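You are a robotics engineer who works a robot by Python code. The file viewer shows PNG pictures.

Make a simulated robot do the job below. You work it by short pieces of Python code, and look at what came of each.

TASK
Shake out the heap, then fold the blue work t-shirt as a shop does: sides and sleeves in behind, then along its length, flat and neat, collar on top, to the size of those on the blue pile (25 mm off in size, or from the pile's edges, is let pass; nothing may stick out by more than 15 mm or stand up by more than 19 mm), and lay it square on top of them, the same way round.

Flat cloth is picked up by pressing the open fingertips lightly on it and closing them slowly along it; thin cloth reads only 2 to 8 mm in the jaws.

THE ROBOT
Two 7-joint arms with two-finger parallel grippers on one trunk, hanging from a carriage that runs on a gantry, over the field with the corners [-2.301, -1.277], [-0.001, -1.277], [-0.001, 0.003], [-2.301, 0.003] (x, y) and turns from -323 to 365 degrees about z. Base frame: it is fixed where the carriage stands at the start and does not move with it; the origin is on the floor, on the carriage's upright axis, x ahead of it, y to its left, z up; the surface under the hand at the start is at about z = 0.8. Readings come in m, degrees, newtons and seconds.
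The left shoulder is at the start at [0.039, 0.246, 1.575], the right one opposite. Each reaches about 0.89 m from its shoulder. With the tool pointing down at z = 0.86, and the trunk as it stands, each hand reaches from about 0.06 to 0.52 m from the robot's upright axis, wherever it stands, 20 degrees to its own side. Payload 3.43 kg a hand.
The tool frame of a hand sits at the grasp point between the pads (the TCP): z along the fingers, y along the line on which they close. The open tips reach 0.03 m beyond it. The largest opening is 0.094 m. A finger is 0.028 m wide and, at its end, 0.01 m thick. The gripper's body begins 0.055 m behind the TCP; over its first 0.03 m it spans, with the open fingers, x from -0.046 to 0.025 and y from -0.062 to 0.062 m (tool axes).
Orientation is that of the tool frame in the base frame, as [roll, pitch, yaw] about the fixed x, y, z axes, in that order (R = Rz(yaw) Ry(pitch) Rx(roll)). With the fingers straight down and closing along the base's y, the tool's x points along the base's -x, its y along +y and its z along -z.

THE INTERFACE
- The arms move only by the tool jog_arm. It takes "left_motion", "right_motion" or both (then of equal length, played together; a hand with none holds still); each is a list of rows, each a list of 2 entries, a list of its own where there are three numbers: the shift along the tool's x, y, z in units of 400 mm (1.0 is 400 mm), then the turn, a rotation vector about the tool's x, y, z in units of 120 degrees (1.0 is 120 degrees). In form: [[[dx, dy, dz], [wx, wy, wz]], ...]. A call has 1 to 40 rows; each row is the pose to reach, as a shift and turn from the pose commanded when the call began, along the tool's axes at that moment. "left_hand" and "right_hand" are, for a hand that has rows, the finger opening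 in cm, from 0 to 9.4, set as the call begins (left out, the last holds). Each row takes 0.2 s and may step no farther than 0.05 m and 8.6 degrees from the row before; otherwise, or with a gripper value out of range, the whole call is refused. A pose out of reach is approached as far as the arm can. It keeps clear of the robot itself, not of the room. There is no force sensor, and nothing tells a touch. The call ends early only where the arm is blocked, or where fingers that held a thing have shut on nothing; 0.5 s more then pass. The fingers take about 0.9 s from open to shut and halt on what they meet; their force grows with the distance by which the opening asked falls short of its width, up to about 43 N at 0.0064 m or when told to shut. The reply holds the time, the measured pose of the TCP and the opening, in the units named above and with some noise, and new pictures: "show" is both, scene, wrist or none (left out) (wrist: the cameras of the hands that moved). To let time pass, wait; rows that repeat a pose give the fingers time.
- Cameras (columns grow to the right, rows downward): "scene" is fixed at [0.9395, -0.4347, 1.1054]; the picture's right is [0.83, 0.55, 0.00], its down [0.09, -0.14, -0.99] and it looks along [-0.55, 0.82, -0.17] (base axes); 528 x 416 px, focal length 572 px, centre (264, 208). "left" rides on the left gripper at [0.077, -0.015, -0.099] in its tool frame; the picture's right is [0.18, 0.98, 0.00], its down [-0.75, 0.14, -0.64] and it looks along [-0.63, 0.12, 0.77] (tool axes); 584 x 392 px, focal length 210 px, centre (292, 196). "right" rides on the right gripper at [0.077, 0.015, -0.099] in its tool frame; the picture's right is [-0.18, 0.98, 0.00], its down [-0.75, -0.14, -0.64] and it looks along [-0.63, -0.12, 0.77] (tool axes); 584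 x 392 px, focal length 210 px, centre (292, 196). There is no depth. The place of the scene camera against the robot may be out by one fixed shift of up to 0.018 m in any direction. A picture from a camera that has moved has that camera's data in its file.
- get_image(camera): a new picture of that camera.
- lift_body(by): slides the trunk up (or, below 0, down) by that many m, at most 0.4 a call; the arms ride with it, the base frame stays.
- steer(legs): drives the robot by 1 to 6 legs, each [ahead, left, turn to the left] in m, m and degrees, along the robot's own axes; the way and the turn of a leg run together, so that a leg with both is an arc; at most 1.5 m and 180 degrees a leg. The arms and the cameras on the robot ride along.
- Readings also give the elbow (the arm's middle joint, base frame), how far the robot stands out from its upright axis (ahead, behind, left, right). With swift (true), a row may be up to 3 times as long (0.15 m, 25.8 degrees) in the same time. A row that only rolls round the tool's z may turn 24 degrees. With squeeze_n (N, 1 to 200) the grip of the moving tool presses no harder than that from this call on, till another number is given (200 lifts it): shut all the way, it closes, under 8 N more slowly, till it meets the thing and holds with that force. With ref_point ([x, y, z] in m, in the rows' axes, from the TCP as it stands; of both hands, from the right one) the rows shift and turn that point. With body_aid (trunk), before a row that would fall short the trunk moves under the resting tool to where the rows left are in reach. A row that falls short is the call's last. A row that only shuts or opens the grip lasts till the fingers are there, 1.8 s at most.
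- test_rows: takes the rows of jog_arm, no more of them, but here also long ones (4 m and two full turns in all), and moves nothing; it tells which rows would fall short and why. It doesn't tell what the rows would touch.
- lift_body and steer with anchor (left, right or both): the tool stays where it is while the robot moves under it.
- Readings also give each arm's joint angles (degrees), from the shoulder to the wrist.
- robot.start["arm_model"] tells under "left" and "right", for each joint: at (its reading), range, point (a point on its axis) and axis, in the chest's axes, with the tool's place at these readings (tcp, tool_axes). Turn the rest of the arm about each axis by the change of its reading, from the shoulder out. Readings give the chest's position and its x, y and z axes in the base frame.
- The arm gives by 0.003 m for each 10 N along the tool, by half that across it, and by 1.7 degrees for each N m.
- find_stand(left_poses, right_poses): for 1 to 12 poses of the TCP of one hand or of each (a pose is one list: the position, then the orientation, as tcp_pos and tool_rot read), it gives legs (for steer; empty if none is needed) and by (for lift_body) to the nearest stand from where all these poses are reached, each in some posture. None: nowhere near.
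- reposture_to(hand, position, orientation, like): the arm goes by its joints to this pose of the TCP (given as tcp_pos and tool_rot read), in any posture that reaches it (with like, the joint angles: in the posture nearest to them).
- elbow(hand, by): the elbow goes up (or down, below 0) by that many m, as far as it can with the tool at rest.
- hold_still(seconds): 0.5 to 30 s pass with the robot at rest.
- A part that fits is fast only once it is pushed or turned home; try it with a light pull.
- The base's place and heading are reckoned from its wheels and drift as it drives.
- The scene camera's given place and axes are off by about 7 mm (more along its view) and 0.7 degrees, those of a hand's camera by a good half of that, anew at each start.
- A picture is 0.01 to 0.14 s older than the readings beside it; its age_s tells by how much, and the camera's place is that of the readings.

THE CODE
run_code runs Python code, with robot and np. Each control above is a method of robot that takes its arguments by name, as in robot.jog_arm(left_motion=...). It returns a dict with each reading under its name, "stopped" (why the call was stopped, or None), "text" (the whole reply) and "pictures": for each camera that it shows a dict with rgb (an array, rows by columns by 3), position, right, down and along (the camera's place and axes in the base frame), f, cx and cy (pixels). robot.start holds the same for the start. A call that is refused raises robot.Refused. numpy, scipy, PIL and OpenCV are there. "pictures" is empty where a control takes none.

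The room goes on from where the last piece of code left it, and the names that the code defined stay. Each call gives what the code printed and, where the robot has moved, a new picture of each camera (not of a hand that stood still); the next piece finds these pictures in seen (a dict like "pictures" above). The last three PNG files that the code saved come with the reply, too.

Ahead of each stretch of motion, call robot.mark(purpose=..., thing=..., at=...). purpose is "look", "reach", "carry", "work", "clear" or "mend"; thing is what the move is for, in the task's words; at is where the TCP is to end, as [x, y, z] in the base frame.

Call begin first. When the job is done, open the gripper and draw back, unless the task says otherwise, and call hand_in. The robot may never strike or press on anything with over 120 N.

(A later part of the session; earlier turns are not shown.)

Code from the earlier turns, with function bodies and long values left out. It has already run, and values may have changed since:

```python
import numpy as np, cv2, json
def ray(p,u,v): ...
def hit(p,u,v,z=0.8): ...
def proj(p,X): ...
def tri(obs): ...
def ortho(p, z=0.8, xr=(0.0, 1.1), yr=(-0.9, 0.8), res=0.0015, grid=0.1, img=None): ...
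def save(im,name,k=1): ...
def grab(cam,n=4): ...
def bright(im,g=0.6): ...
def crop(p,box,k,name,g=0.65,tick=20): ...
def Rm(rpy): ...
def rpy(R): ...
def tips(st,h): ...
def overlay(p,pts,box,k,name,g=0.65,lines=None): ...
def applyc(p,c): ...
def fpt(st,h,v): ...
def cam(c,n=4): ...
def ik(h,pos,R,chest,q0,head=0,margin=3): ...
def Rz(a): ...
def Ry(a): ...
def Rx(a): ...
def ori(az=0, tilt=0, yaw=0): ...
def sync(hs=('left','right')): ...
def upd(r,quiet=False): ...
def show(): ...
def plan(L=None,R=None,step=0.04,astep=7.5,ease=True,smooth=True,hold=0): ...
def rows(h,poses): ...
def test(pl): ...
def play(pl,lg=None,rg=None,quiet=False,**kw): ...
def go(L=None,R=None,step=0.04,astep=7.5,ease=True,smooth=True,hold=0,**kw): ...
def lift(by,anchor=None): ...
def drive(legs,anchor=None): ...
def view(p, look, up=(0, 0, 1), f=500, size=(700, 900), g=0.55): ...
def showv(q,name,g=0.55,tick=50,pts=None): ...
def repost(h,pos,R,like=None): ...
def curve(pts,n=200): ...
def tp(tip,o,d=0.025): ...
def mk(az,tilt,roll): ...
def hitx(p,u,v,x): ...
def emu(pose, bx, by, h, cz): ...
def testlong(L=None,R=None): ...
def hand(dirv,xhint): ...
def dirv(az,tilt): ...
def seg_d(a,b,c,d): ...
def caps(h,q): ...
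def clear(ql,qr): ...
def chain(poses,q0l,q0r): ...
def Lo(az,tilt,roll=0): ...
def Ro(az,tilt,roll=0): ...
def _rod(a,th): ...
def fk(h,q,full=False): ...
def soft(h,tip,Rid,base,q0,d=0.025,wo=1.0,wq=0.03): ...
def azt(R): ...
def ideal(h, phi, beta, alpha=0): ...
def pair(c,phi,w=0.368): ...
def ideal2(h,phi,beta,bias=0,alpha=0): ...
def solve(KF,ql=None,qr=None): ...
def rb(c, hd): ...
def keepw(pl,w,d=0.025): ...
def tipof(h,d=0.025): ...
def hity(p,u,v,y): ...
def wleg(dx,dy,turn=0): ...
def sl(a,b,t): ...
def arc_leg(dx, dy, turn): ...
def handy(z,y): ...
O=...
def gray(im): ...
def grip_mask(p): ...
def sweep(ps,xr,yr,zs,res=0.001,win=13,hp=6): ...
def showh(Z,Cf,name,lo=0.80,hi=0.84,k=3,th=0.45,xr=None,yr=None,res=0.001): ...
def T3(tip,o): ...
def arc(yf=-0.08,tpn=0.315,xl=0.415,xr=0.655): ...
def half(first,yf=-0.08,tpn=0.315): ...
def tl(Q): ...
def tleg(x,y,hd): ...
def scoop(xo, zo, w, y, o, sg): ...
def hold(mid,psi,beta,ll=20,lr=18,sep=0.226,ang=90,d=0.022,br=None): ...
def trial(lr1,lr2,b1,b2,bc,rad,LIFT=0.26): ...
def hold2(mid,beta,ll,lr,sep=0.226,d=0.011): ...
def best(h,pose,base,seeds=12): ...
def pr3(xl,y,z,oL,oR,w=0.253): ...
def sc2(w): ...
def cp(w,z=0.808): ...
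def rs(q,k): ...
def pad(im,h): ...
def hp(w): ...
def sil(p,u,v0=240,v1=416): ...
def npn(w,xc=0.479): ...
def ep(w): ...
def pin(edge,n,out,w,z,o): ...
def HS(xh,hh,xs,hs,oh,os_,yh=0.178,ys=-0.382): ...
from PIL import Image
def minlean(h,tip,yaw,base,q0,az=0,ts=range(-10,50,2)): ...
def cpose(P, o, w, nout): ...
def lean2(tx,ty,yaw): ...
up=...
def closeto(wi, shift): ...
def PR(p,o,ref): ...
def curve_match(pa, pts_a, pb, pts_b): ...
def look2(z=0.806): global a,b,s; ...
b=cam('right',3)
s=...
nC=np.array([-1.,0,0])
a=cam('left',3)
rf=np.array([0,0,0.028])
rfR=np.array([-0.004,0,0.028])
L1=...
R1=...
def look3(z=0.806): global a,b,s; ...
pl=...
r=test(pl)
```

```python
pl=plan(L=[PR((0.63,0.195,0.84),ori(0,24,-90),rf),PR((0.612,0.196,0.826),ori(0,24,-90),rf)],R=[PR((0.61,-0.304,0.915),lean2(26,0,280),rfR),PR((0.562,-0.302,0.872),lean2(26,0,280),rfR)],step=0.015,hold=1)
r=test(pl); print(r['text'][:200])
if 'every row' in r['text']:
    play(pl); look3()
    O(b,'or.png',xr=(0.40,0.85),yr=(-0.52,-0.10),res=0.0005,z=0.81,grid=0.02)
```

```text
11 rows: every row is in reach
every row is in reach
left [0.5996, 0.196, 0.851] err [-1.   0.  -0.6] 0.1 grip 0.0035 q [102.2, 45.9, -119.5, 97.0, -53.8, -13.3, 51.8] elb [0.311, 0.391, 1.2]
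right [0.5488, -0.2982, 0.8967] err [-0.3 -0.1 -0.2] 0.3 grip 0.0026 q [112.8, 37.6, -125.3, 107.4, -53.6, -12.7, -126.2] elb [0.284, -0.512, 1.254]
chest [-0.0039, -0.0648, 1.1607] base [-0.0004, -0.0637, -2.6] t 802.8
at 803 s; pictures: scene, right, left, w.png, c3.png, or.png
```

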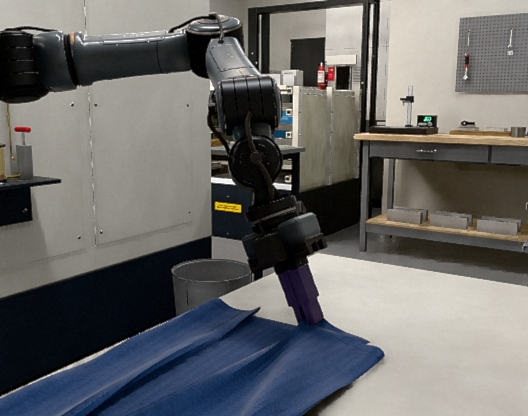

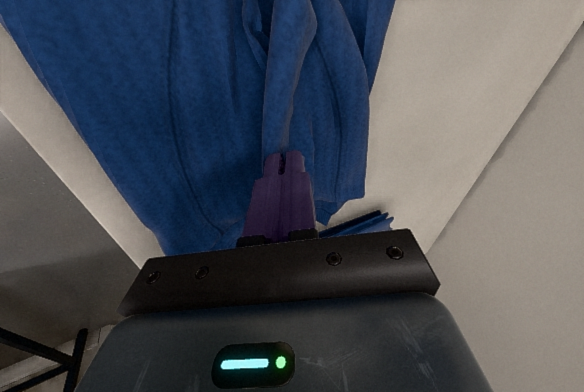

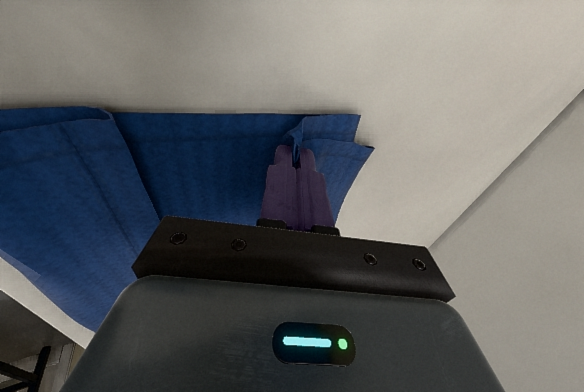

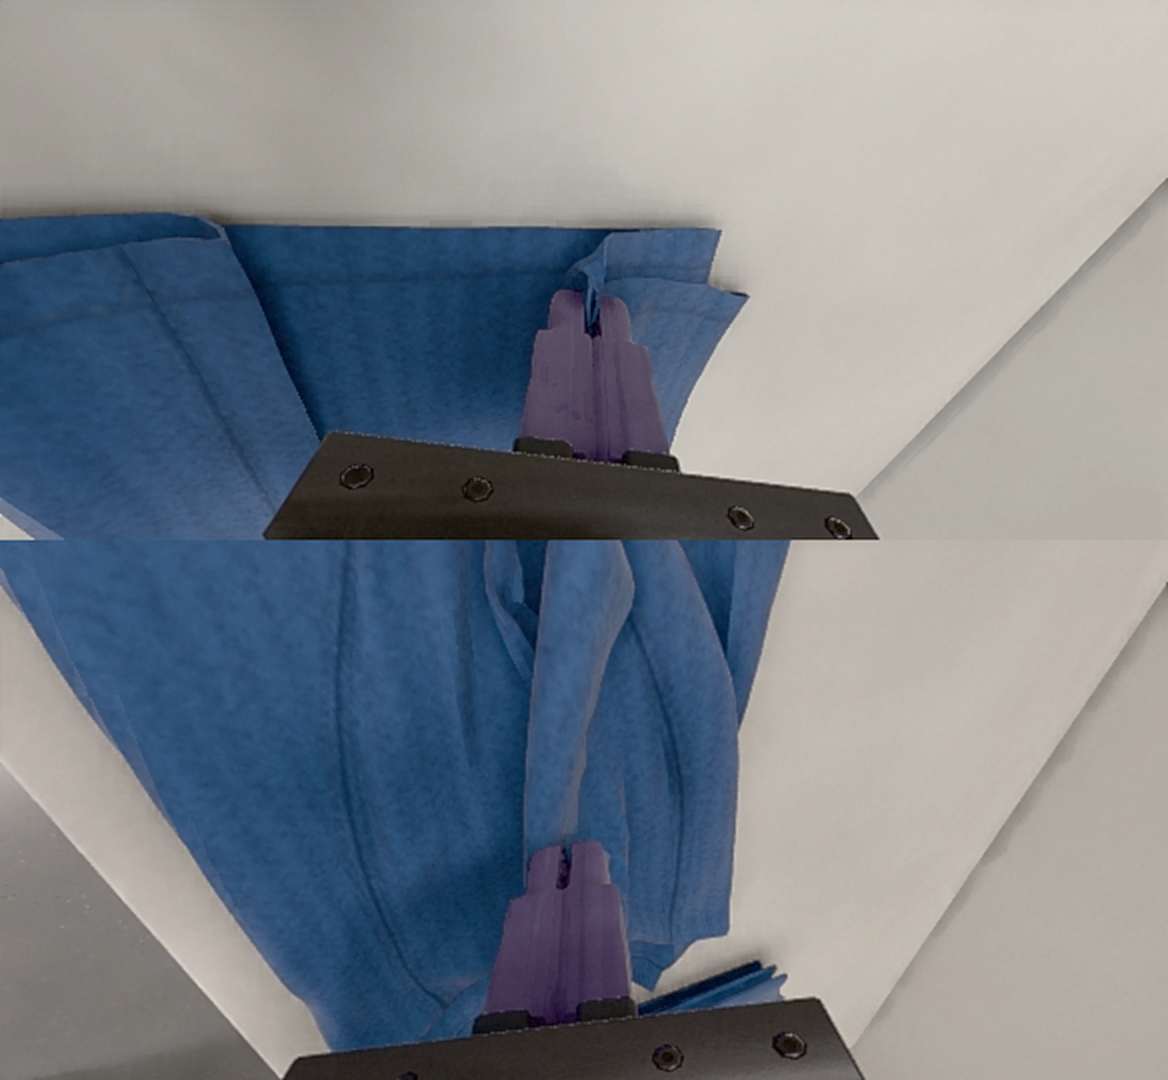

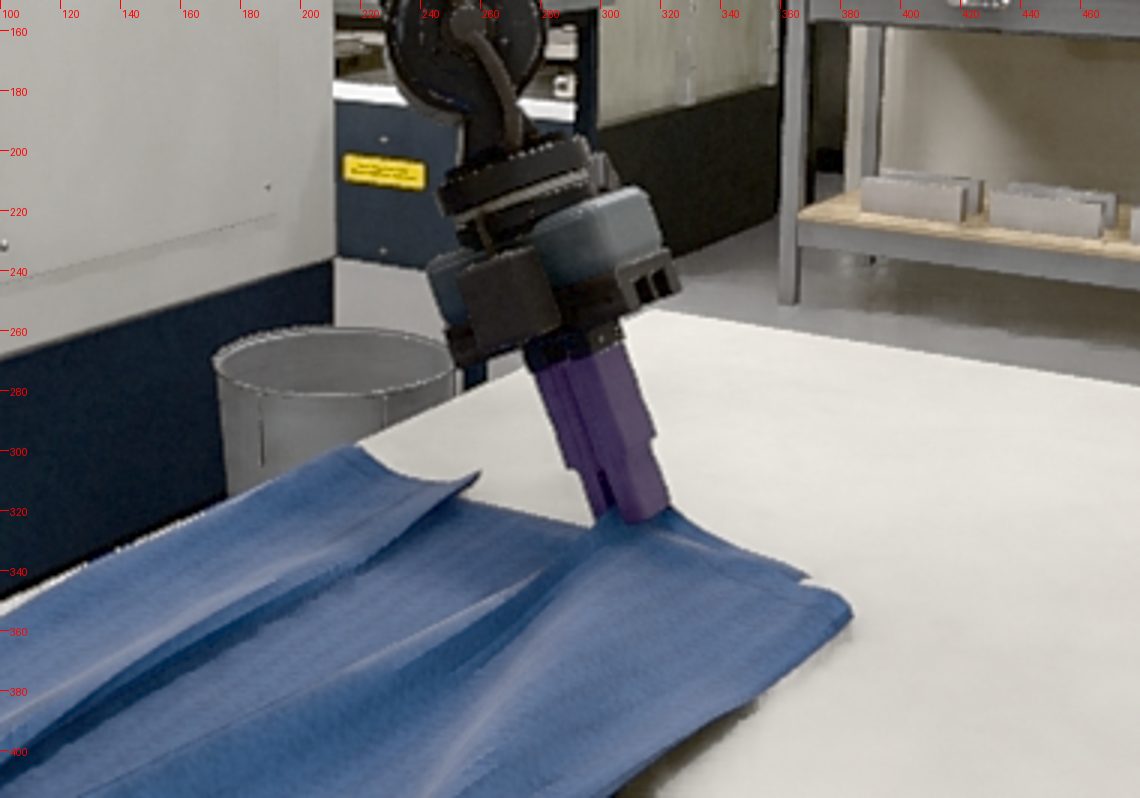

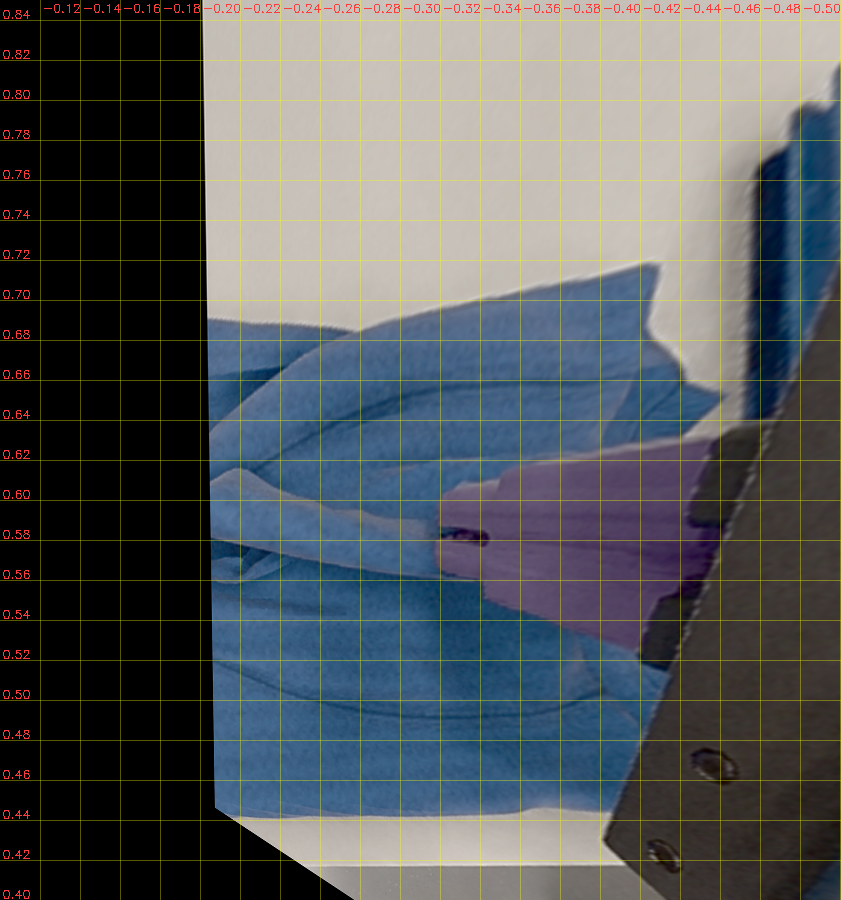

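```python
pl=plan(L=[PR((0.614,0.192,0.823),ori(0,24,-90),rf),PR((0.615,0.191,0.822),ori(0,24,-90),rf)],R=[PR((0.556,-0.288,0.858),lean2(26,0,280),rfR),PR((0.538,-0.28,0.842),lean2(26,0,280),rfR)],step=0.01,hold=1)
r=test(pl); print(r['text'][:200])
if 'every row' in r['text']:
    play(pl); look3()
    O(b,'or.png',xr=(0.40,0.85),yr=(-0.52,-0.10),res=0.0005,z=0.81,grid=0.02)
    O(s,'c3.png',xr=(0.40,0.80),yr=(-0.15,0.25),res=0.0005,z=0.806,grid=0.02)
```

```text
7 rows: every row is in reach
every row is in reach
left [0.6031, 0.1913, 0.8469] err [-0.5  0.3 -0.7] 0.2 grip 0.0035 q [101.5, 44.8, -119.3, 95.9, -53.5, -13.4, 52.0] elb [0.315, 0.386, 1.197]
right [0.5244, -0.2766, 0.8661] err [-0.7 -0.5 -0.8] 0.3 grip 0.0026 q [109.4, 35.7, -125.5, 110.8, -53.0, -18.1, -121.9] elb [0.295, -0.503, 1.24]
chest [-0.0039, -0.0648, 1.1607] base [-0.0004, -0.0637, -2.6] t 804.6
at 805 s; pictures: scene, right, left, w.png, or.png, c3.png
```

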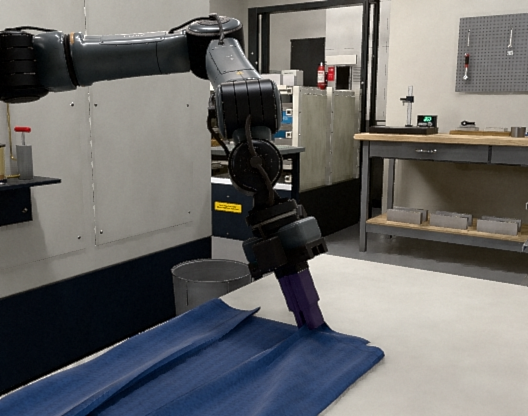

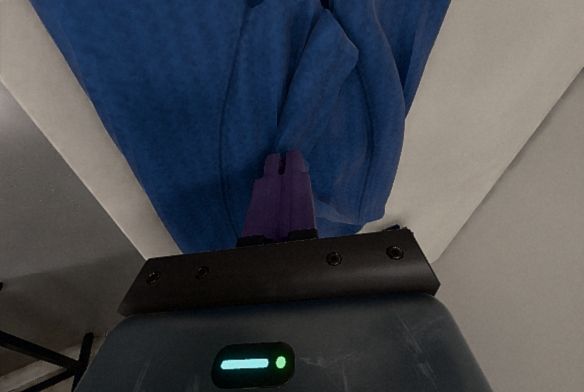

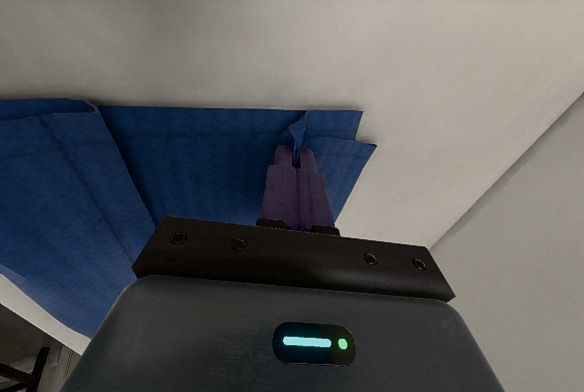

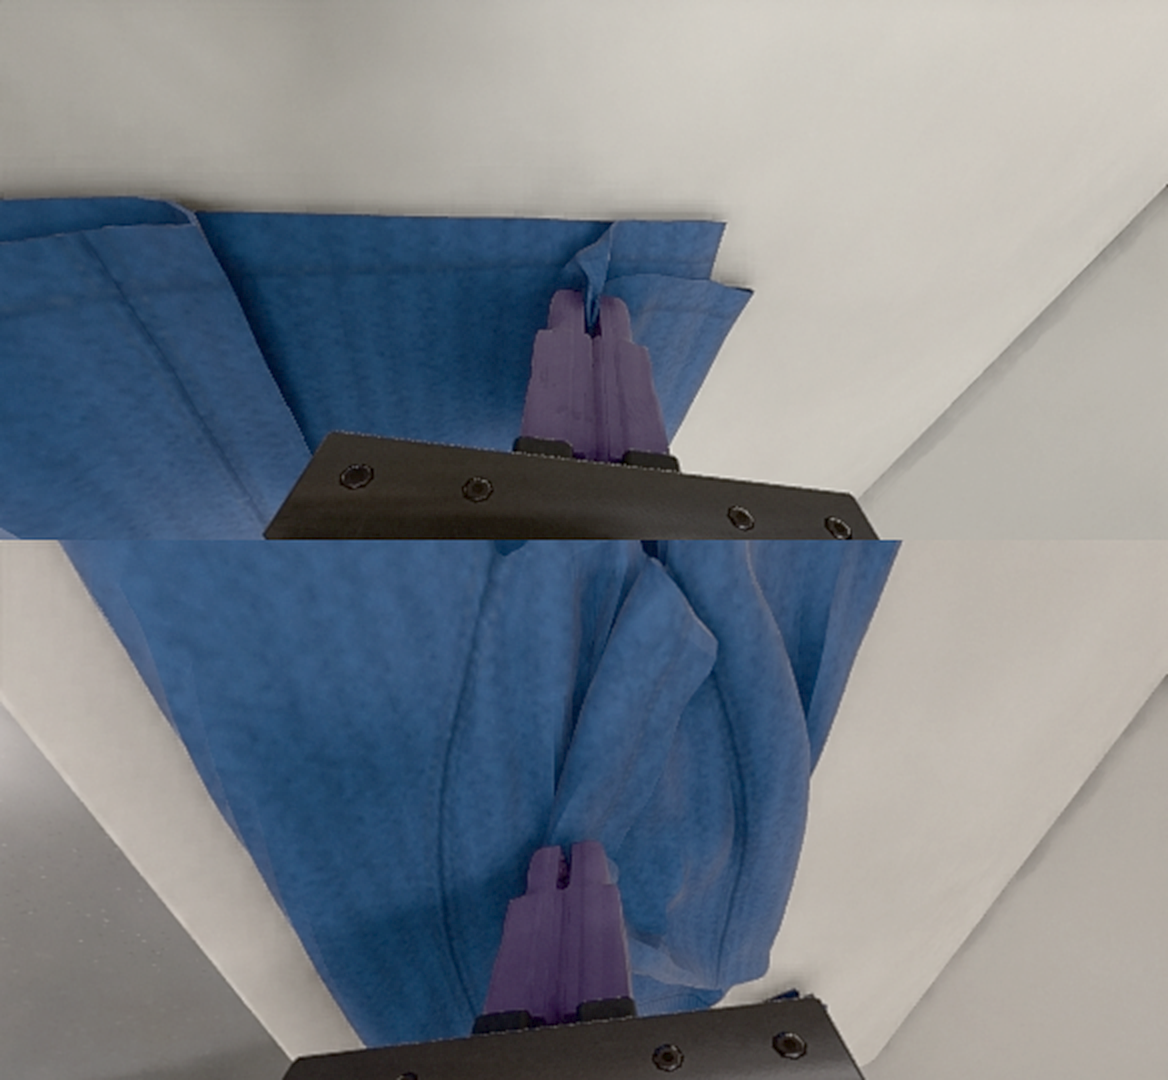

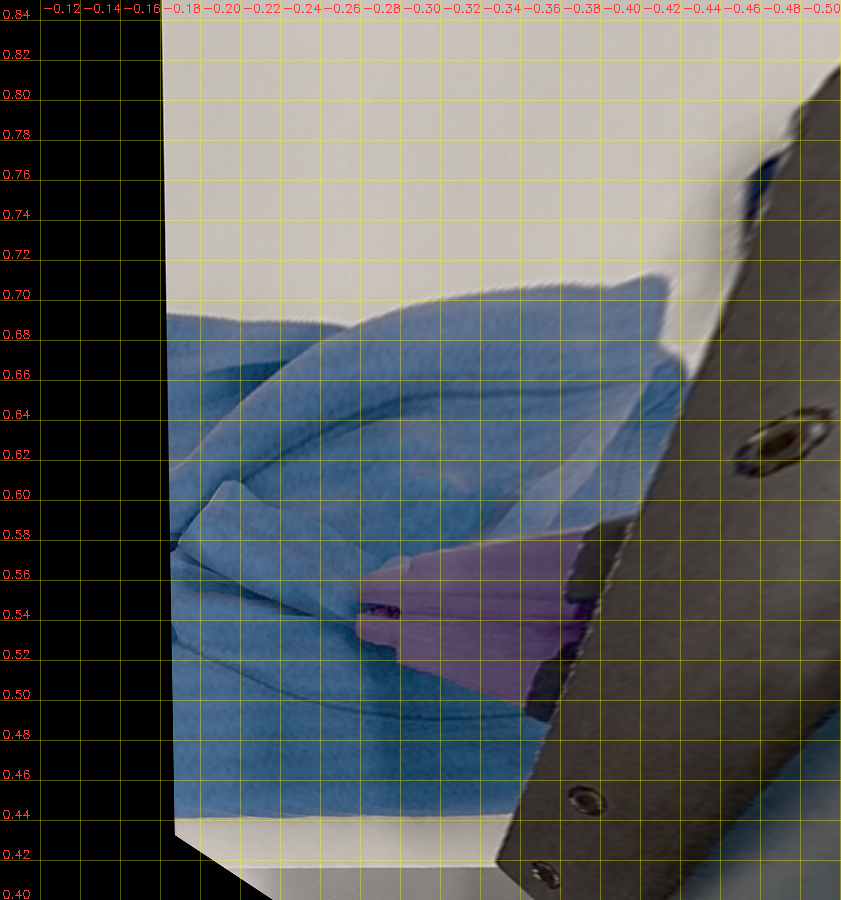

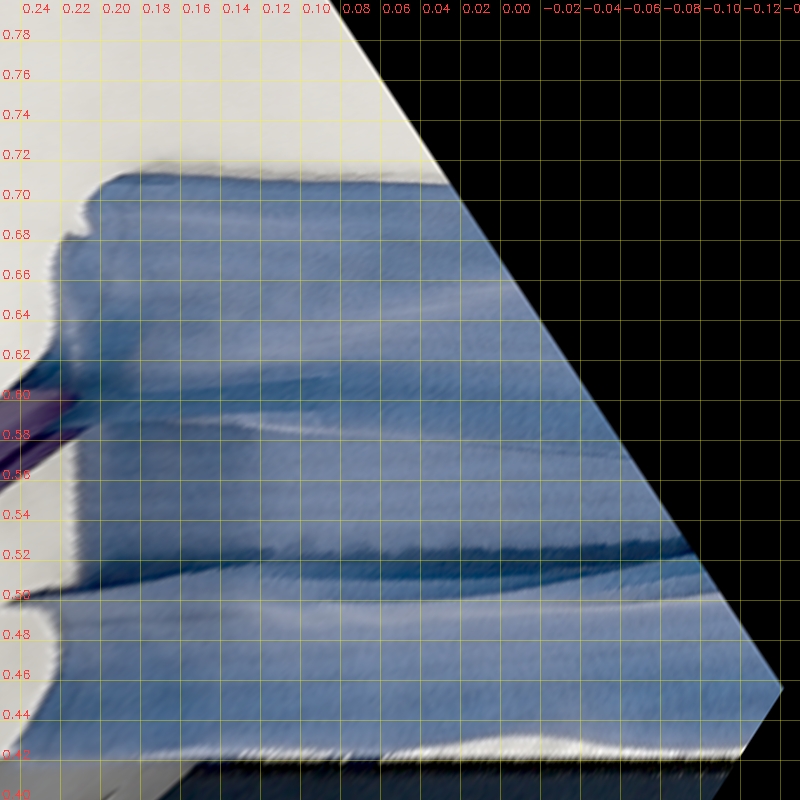

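```python
go(R=[PR((0.524,-0.296,0.835),lean2(26,0,280),rfR),PR((0.517,-0.304,0.824),lean2(24,0,280),rfR)],step=0.01,hold=0,quiet=True)
go(L=[PR((0.615,0.191,0.818),ori(0,24,-90),rf)],R=[(None,None)],hold=0,quiet=True)
robot.mark(purpose='clear',thing='far side of the blue work t-shirt',at=[0.55,-0.30,1.05])
go(L=[(None,None)],R=[(None,None)],hold=3,lg=3.0,rg=2.6,quiet=True)
pl=plan(L=[PR((0.60,0.192,0.832),ori(0,22,-90),rf),PR((0.585,0.18,0.89),ori(0,14,-90),rf),T3((0.57,0.06,1.02),ori(0,8,-90))],
        R=[PR((0.504,-0.305,0.836),lean2(22,0,280),rfR),PR((0.505,-0.305,0.89),lean2(18,0,262),rfR),T3((0.52,-0.30,1.02),ori(0,14,190))],step=0.035,hold=1)
r=test(pl); print(r['text'][:200])
if 'every row' in r['text']:
    play(pl)
    a=cam('left',4); b=cam('right',4); s=cam('scene',4)
    O(a,'ol.png',xr=(0.38,0.78),yr=(-0.30,0.28),res=0.0005,z=0.812,grid=0.02)
    O(b,'or.png',xr=(0.38,0.78),yr=(-0.52,0.06),res=0.0005,z=0.812,grid=0.02)
    crop(s,(60,270,420,416),3.5,'c3.png') if False else crop(s,(60,270,420,416),4,'c3.png')
```

```text
15 rows: every row is in reach
every row is in reach
left [0.5652, 0.0599, 1.0495] err [-0.6 -0.1 -0.2] 0.2 grip 0.0297 q [126.5, 22.0, -120.0, 89.0, -72.2, 26.3, 66.9] elb [0.322, 0.268, 1.341]
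right [0.5128, -0.3005, 1.0495] err [ 0.1 -0.5  0.4] 0.0 grip 0.0255 q [128.5, 37.5, -116.8, 105.0, -73.5, 15.9, -37.4] elb [0.248, -0.508, 1.328]
chest [-0.004, -0.0647, 1.1611] base [-0.0004, -0.0637, -2.6] t 811.7
at 812 s; pictures: scene, right, left, ol.png, or.png, c3.png
```

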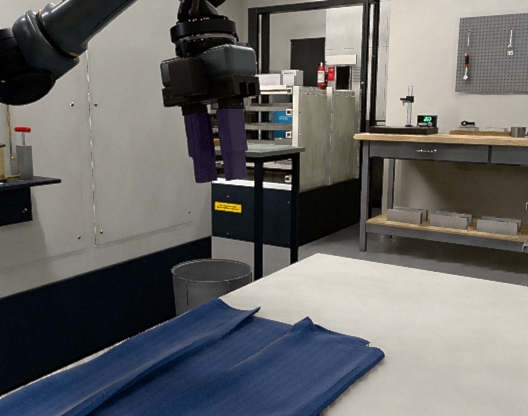

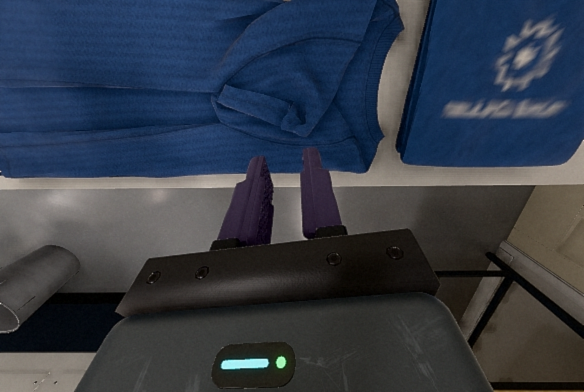

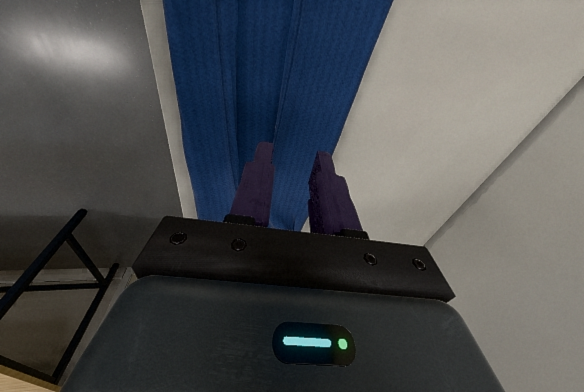

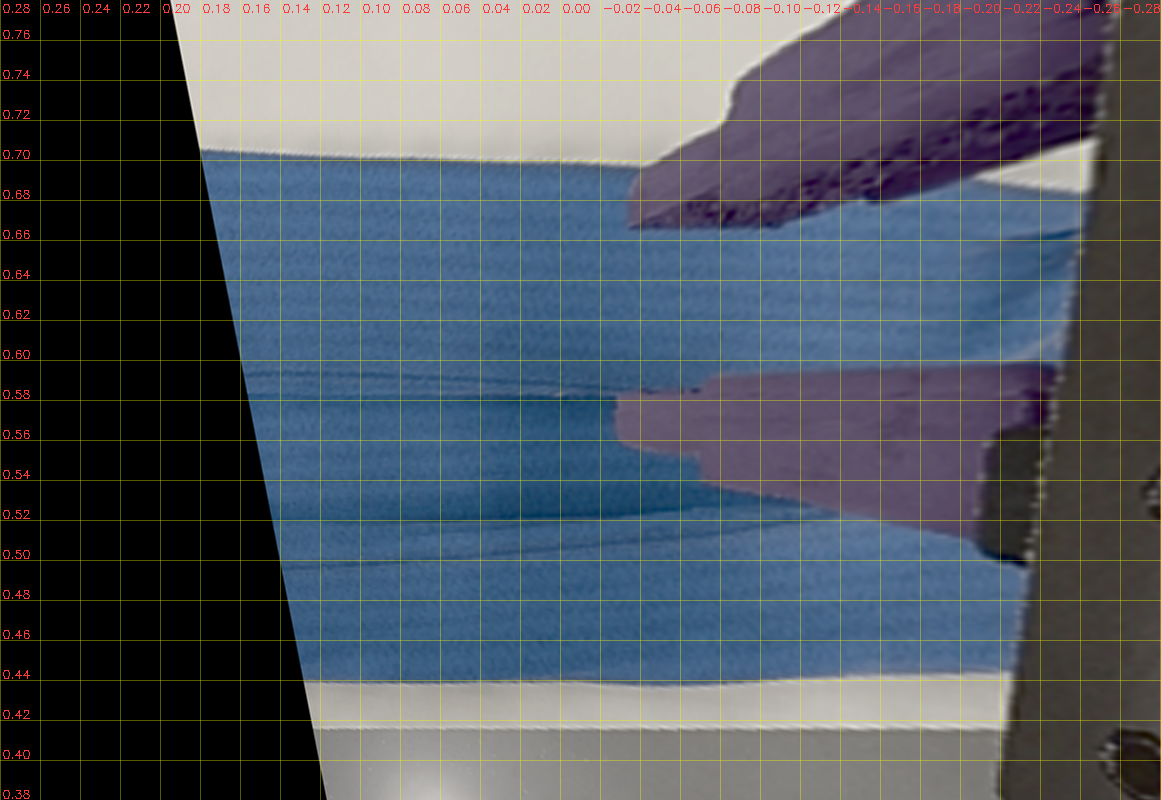

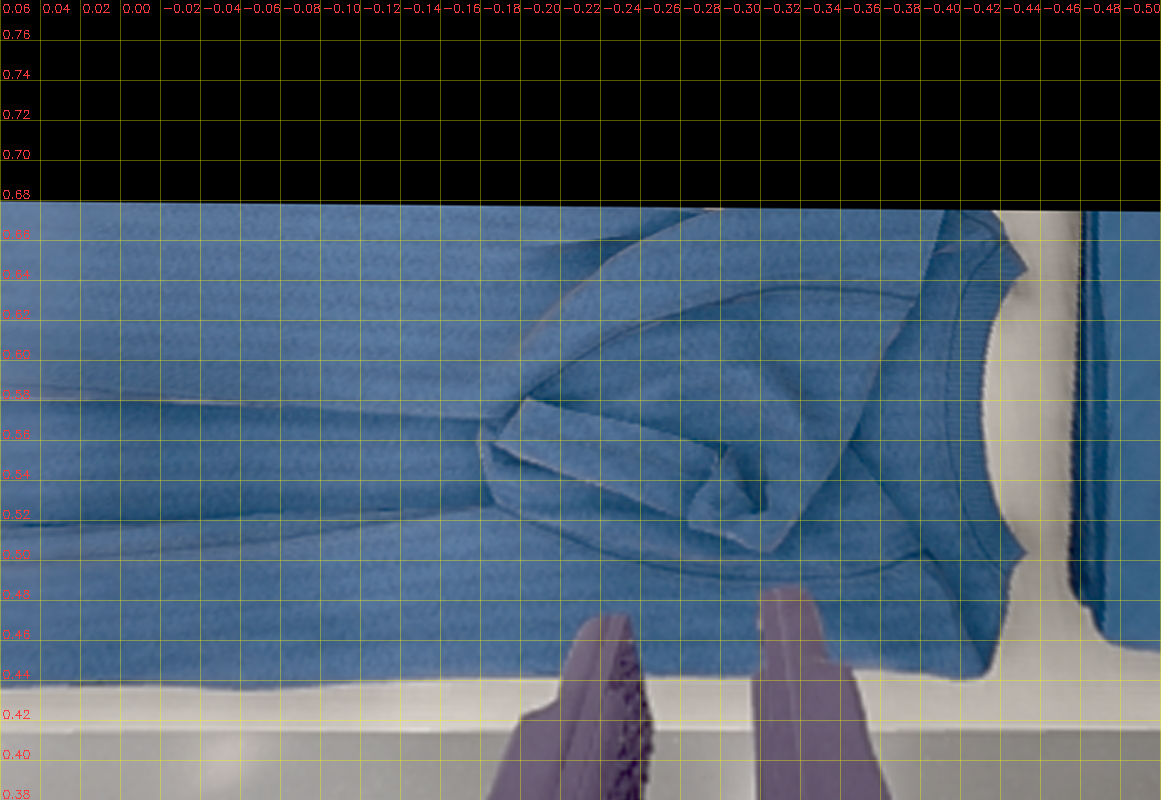

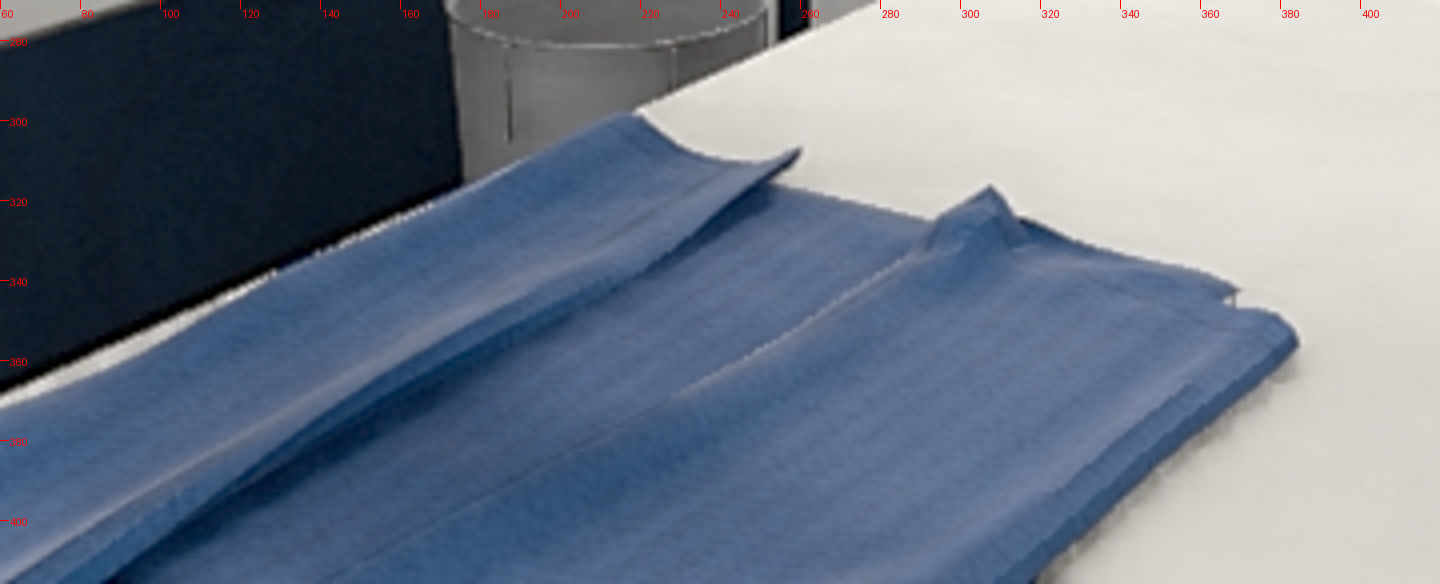

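```python
V=[b]
robot.mark(purpose='mend',thing='far sleeve of the blue work t-shirt',at=[0.57,-0.28,0.93])
pl=plan(R=[T3((0.60,-0.29,0.93),ori(0,10,180))],step=0.03,hold=1)
r=test(pl); print(r['text'][:100])
play(pl,quiet=True)
b=cam('right',4); V.append(b)
O(b,'or.png',xr=(0.42,0.74),yr=(-0.48,-0.10),res=0.00035,z=0.815,grid=0.02)
```

```text
7 rows: every row is in reach
every row is in reach
at 813 s; pictures: scene, right, or.png
```

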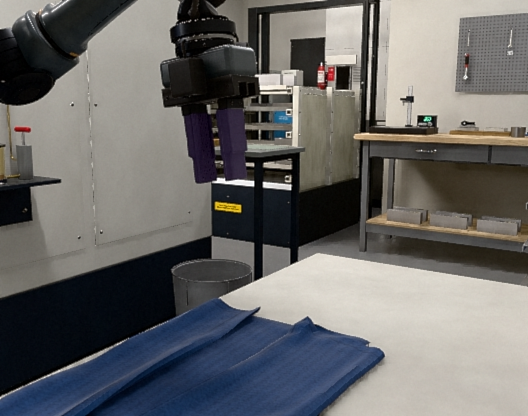

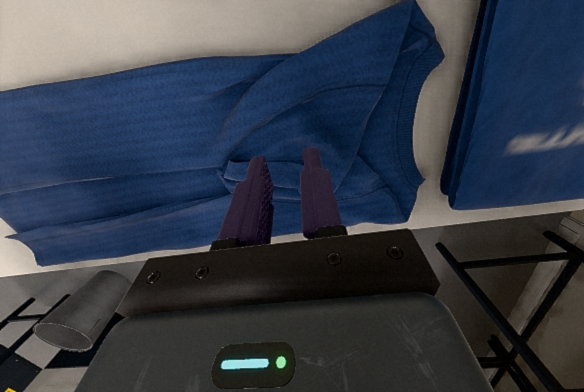

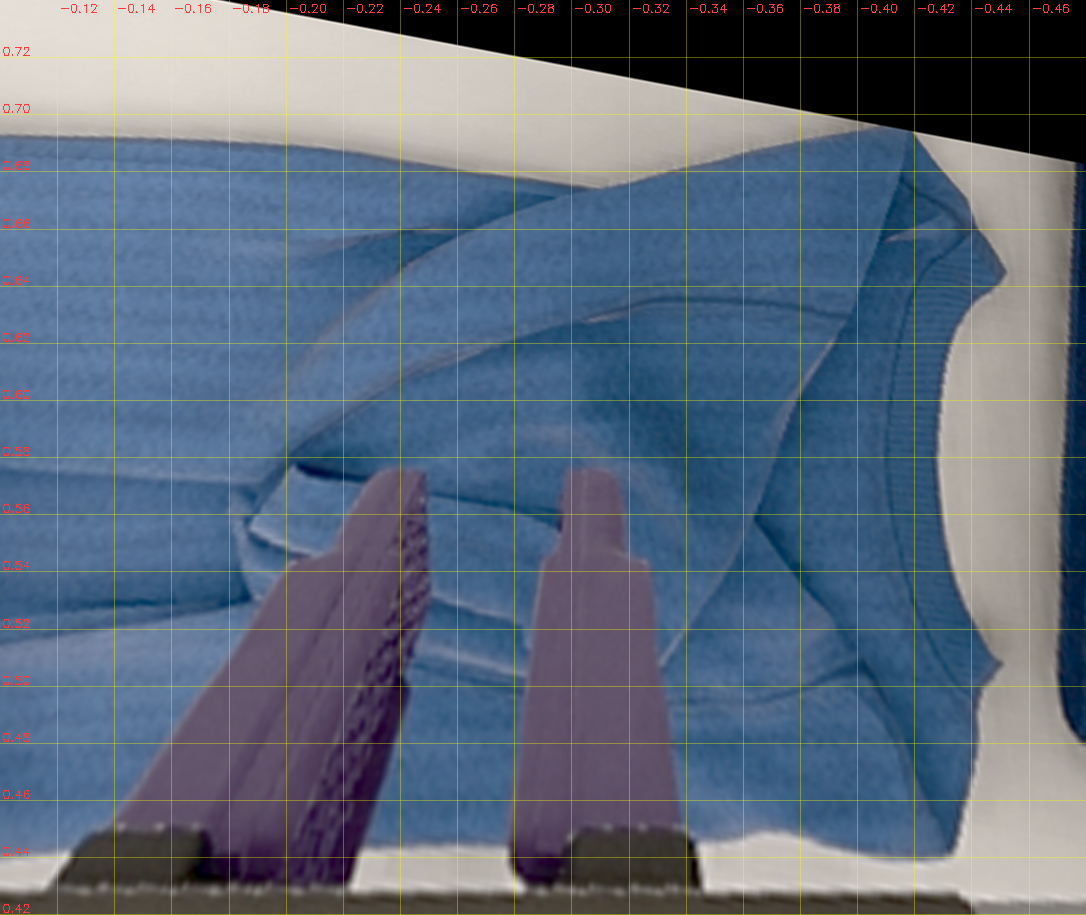

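```python
robot.mark(purpose='mend',thing='far side of the blue work t-shirt',at=[0.55,-0.28,0.92])
pl=plan(L=[T3((0.595,0.16,0.89),ori(0,7,-90))],R=[T3((0.55,-0.275,0.89),ori(180,3,90))],step=0.03,hold=1)
r=test(pl); print(r['text'][:200])
if 'every row' in r['text']:
    play(pl,lg=3.4,rg=3.0)
    a=cam('left',4); b=cam('right',4); V.append(b); s=cam('scene',4)
    O(b,'or.png',xr=(0.46,0.66),yr=(-0.38,-0.16),res=0.00022,z=0.82,grid=0.02)
    O(a,'ol.png',xr=(0.52,0.72),yr=(0.06,0.26),res=0.00025,z=0.815,grid=0.02)
    Z,Cf=sweep(V,(0.42,0.72),(-0.47,-0.09),np.arange(0.798,0.85,0.001),win=11); showh(Z,Cf,'h.png',hi=0.84,k=3)
```

```text
15 rows: every row is in reach
every row is in reach
left [0.5909, 0.1602, 0.919] err [-0.4  0.2 -0.8] 0.2 grip 0.0337 q [113.6, 32.9, -125.2, 87.1, -64.7, 15.1, 56.0] elb [0.336, 0.328, 1.264]
right [0.5516, -0.2762, 0.9195] err [ 0.  -1.2 -0.5] 0.1 grip 0.0297 q [110.5, 22.2, -121.7, 79.9, -71.9, 25.1, 52.7] elb [0.328, -0.431, 1.259]
chest [-0.004, -0.065, 1.1611] base [-0.0004, -0.0637, -2.6] t 816.6
at 817 s; pictures: scene, right, left, or.png, ol.png, h.png
```

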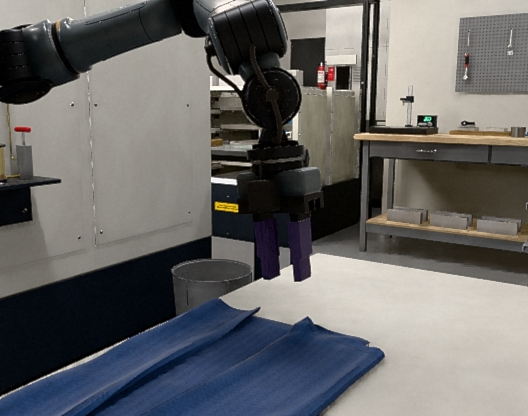

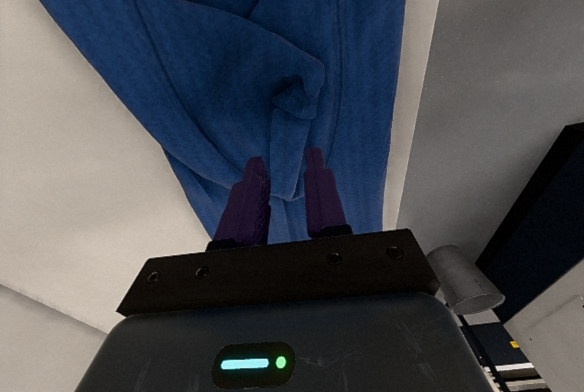

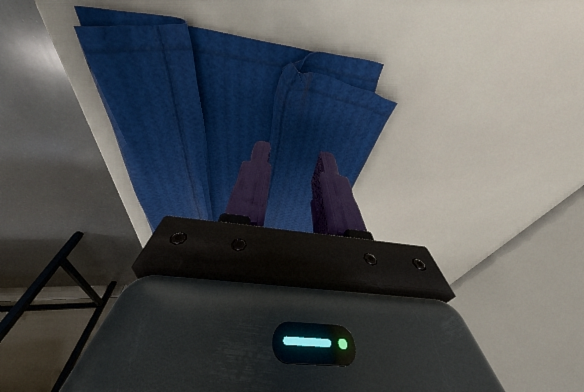

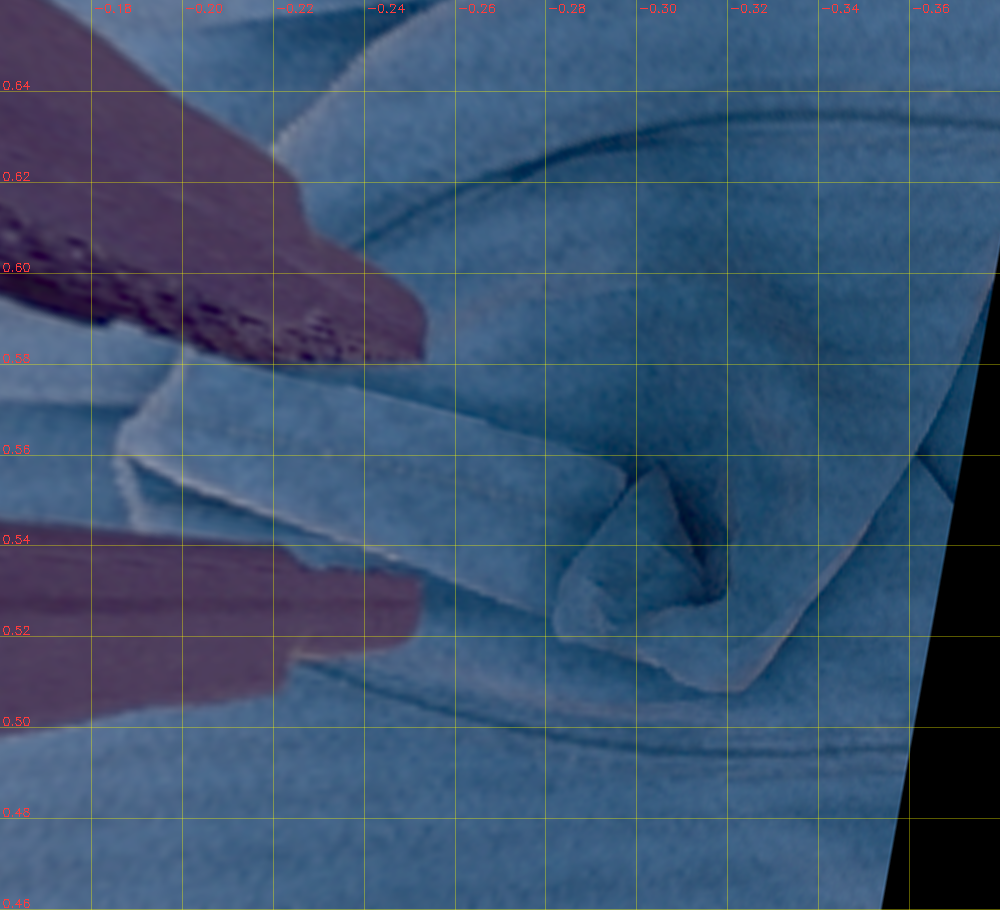

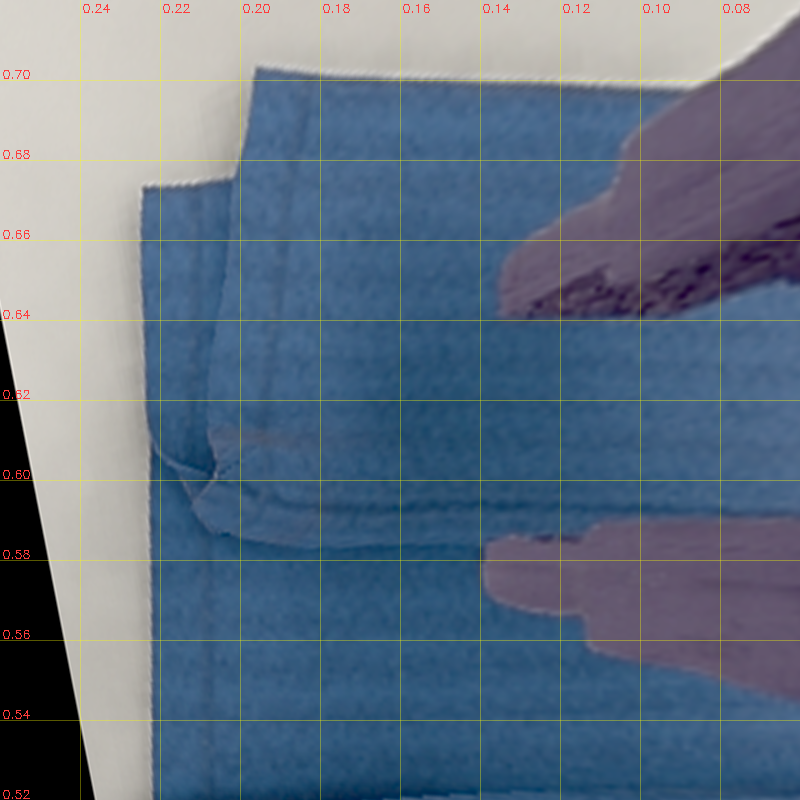

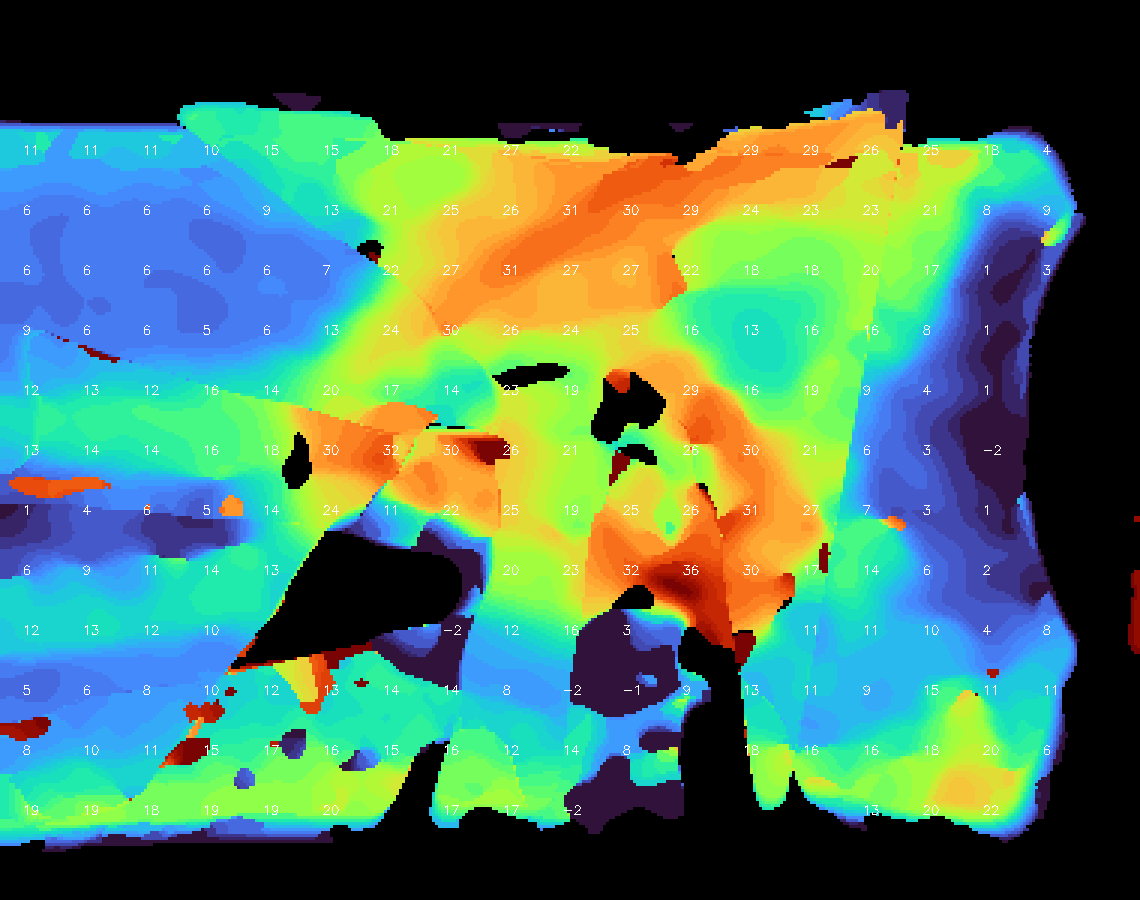

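```python
crop(V[0],(262,90,330,150),14,'c1.png'); crop(V[2],(262,55,335,135),11,'c2.png')
```

```text
at 817 s; pictures: c1.png, c2.png
```

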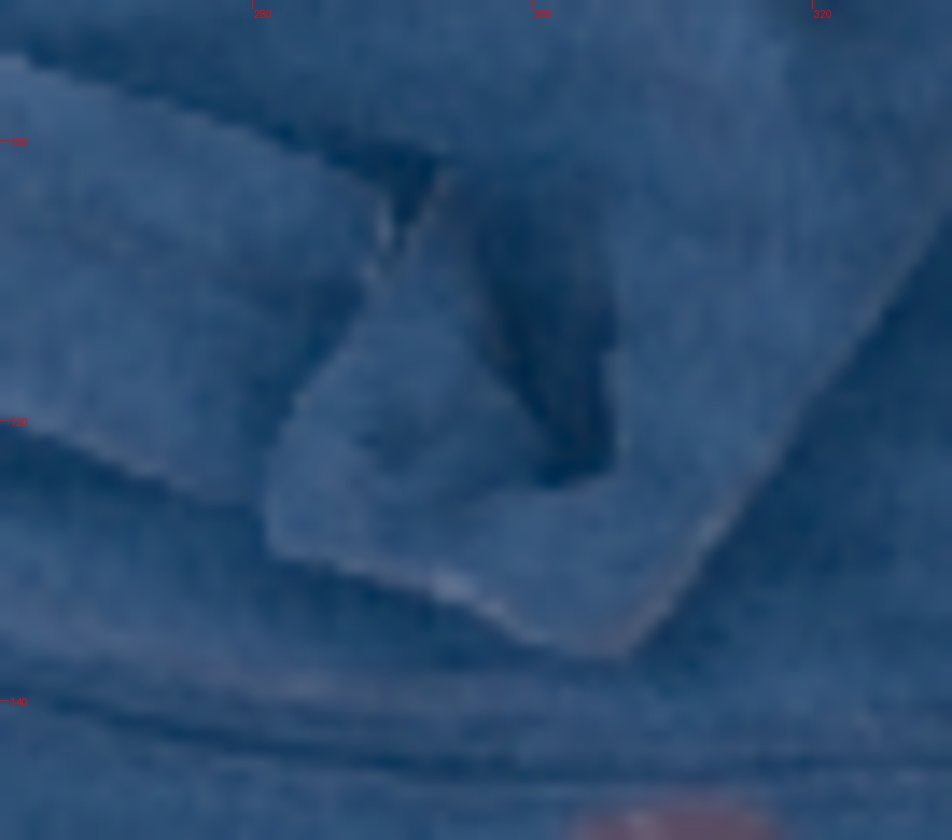

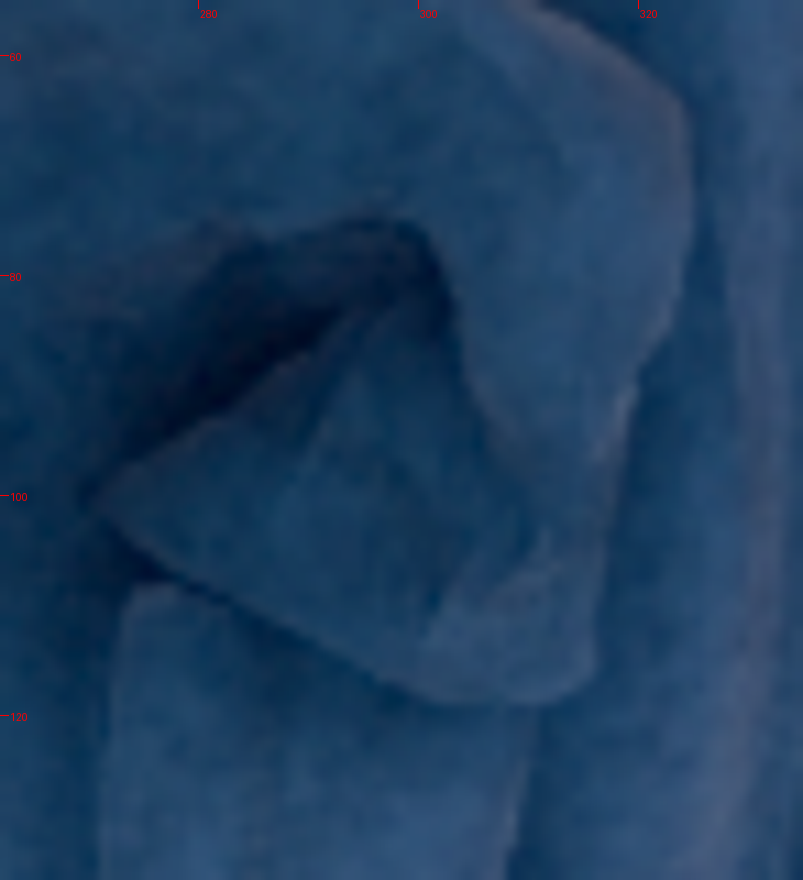

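```python
print(tri([(V[0],281.5,129),(V[2],315.5,116.5)]))
print(tri([(V[0],293.5,102),(V[2],269.5,100)]))
print(tri([(V[0],306.5,136.5),(V[2],324.5,66)]))
print(tri([(V[0],290,105),(V[2],274,109)]))
print(tri([(a,301,72),(s,307.5,316.5)]))
```

```text
(array([ 0.52 , -0.285,  0.827]), [array([ 0. , -0.4]), array([ 0.6, -0. ])])
(array([ 0.558, -0.305,  0.818]), [array([ 0.2, -0.6]), array([0.9, 0.3])])
(array([ 0.509, -0.324,  0.831]), [array([ 0. , -0.4]), array([ 0.9, -0.1])])
(array([ 0.554, -0.299,  0.829]), [array([ 0.3, -0.8]), array([1.3, 0.3])])
(array([0.6  , 0.208, 0.825]), [array([-1.5,  0.6]), array([ 1. , -0.1])])
at 817 s; pictures: none, as the robot has not moved
```

```python
nA=np.array([-0.37,0.93,0]); nA/=np.linalg.norm(nA)
oA=ori(-68,4,22)
gA=pin((0.52,-0.285),nA,0.007,0.03,0.8212,oA)
oC=ori(0,7,-90); gC=pin((0.584,0.187),nC,0.008,0.034,0.8066,oC)
print(oA[:,1].round(2))
pl=plan(L=[up(gC,(-0.001,0,0.03)),gC],R=[up(gA,(0,0,0.025)),gA],step=0.02,hold=1)
r=test(pl); print(r['text'][:200])
if 'every row' in r['text']:
    play(pl,lg=3.4,rg=3.0)
    a=cam('left',3); b=cam('right',3); crop(a,(220,70,380,220),5,'c1.png'); crop(b,(210,80,370,230),6,'c2.png')
```

```text
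[-0.37  0.92 -0.07]
13 rows: every row is in reach
every row is in reach
left [0.5886, 0.1874, 0.8377] err [-0.6  0.4 -0.7] 0.2 grip 0.0337 q [103.5, 36.0, -124.3, 84.5, -60.2, 7.9, 51.8] elb [0.341, 0.344, 1.212]
right [0.5218, -0.2913, 0.8519] err [-0.4 -0.8 -0.3] 0.3 grip 0.0297 q [102.2, 28.5, -117.4, 89.6, -71.1, 7.8, 125.5] elb [0.324, -0.464, 1.214]
chest [-0.004, -0.0649, 1.1619] base [-0.0004, -0.0637, -2.6] t 819.5
at 820 s; pictures: scene, right, left, c1.png, c2.png
```

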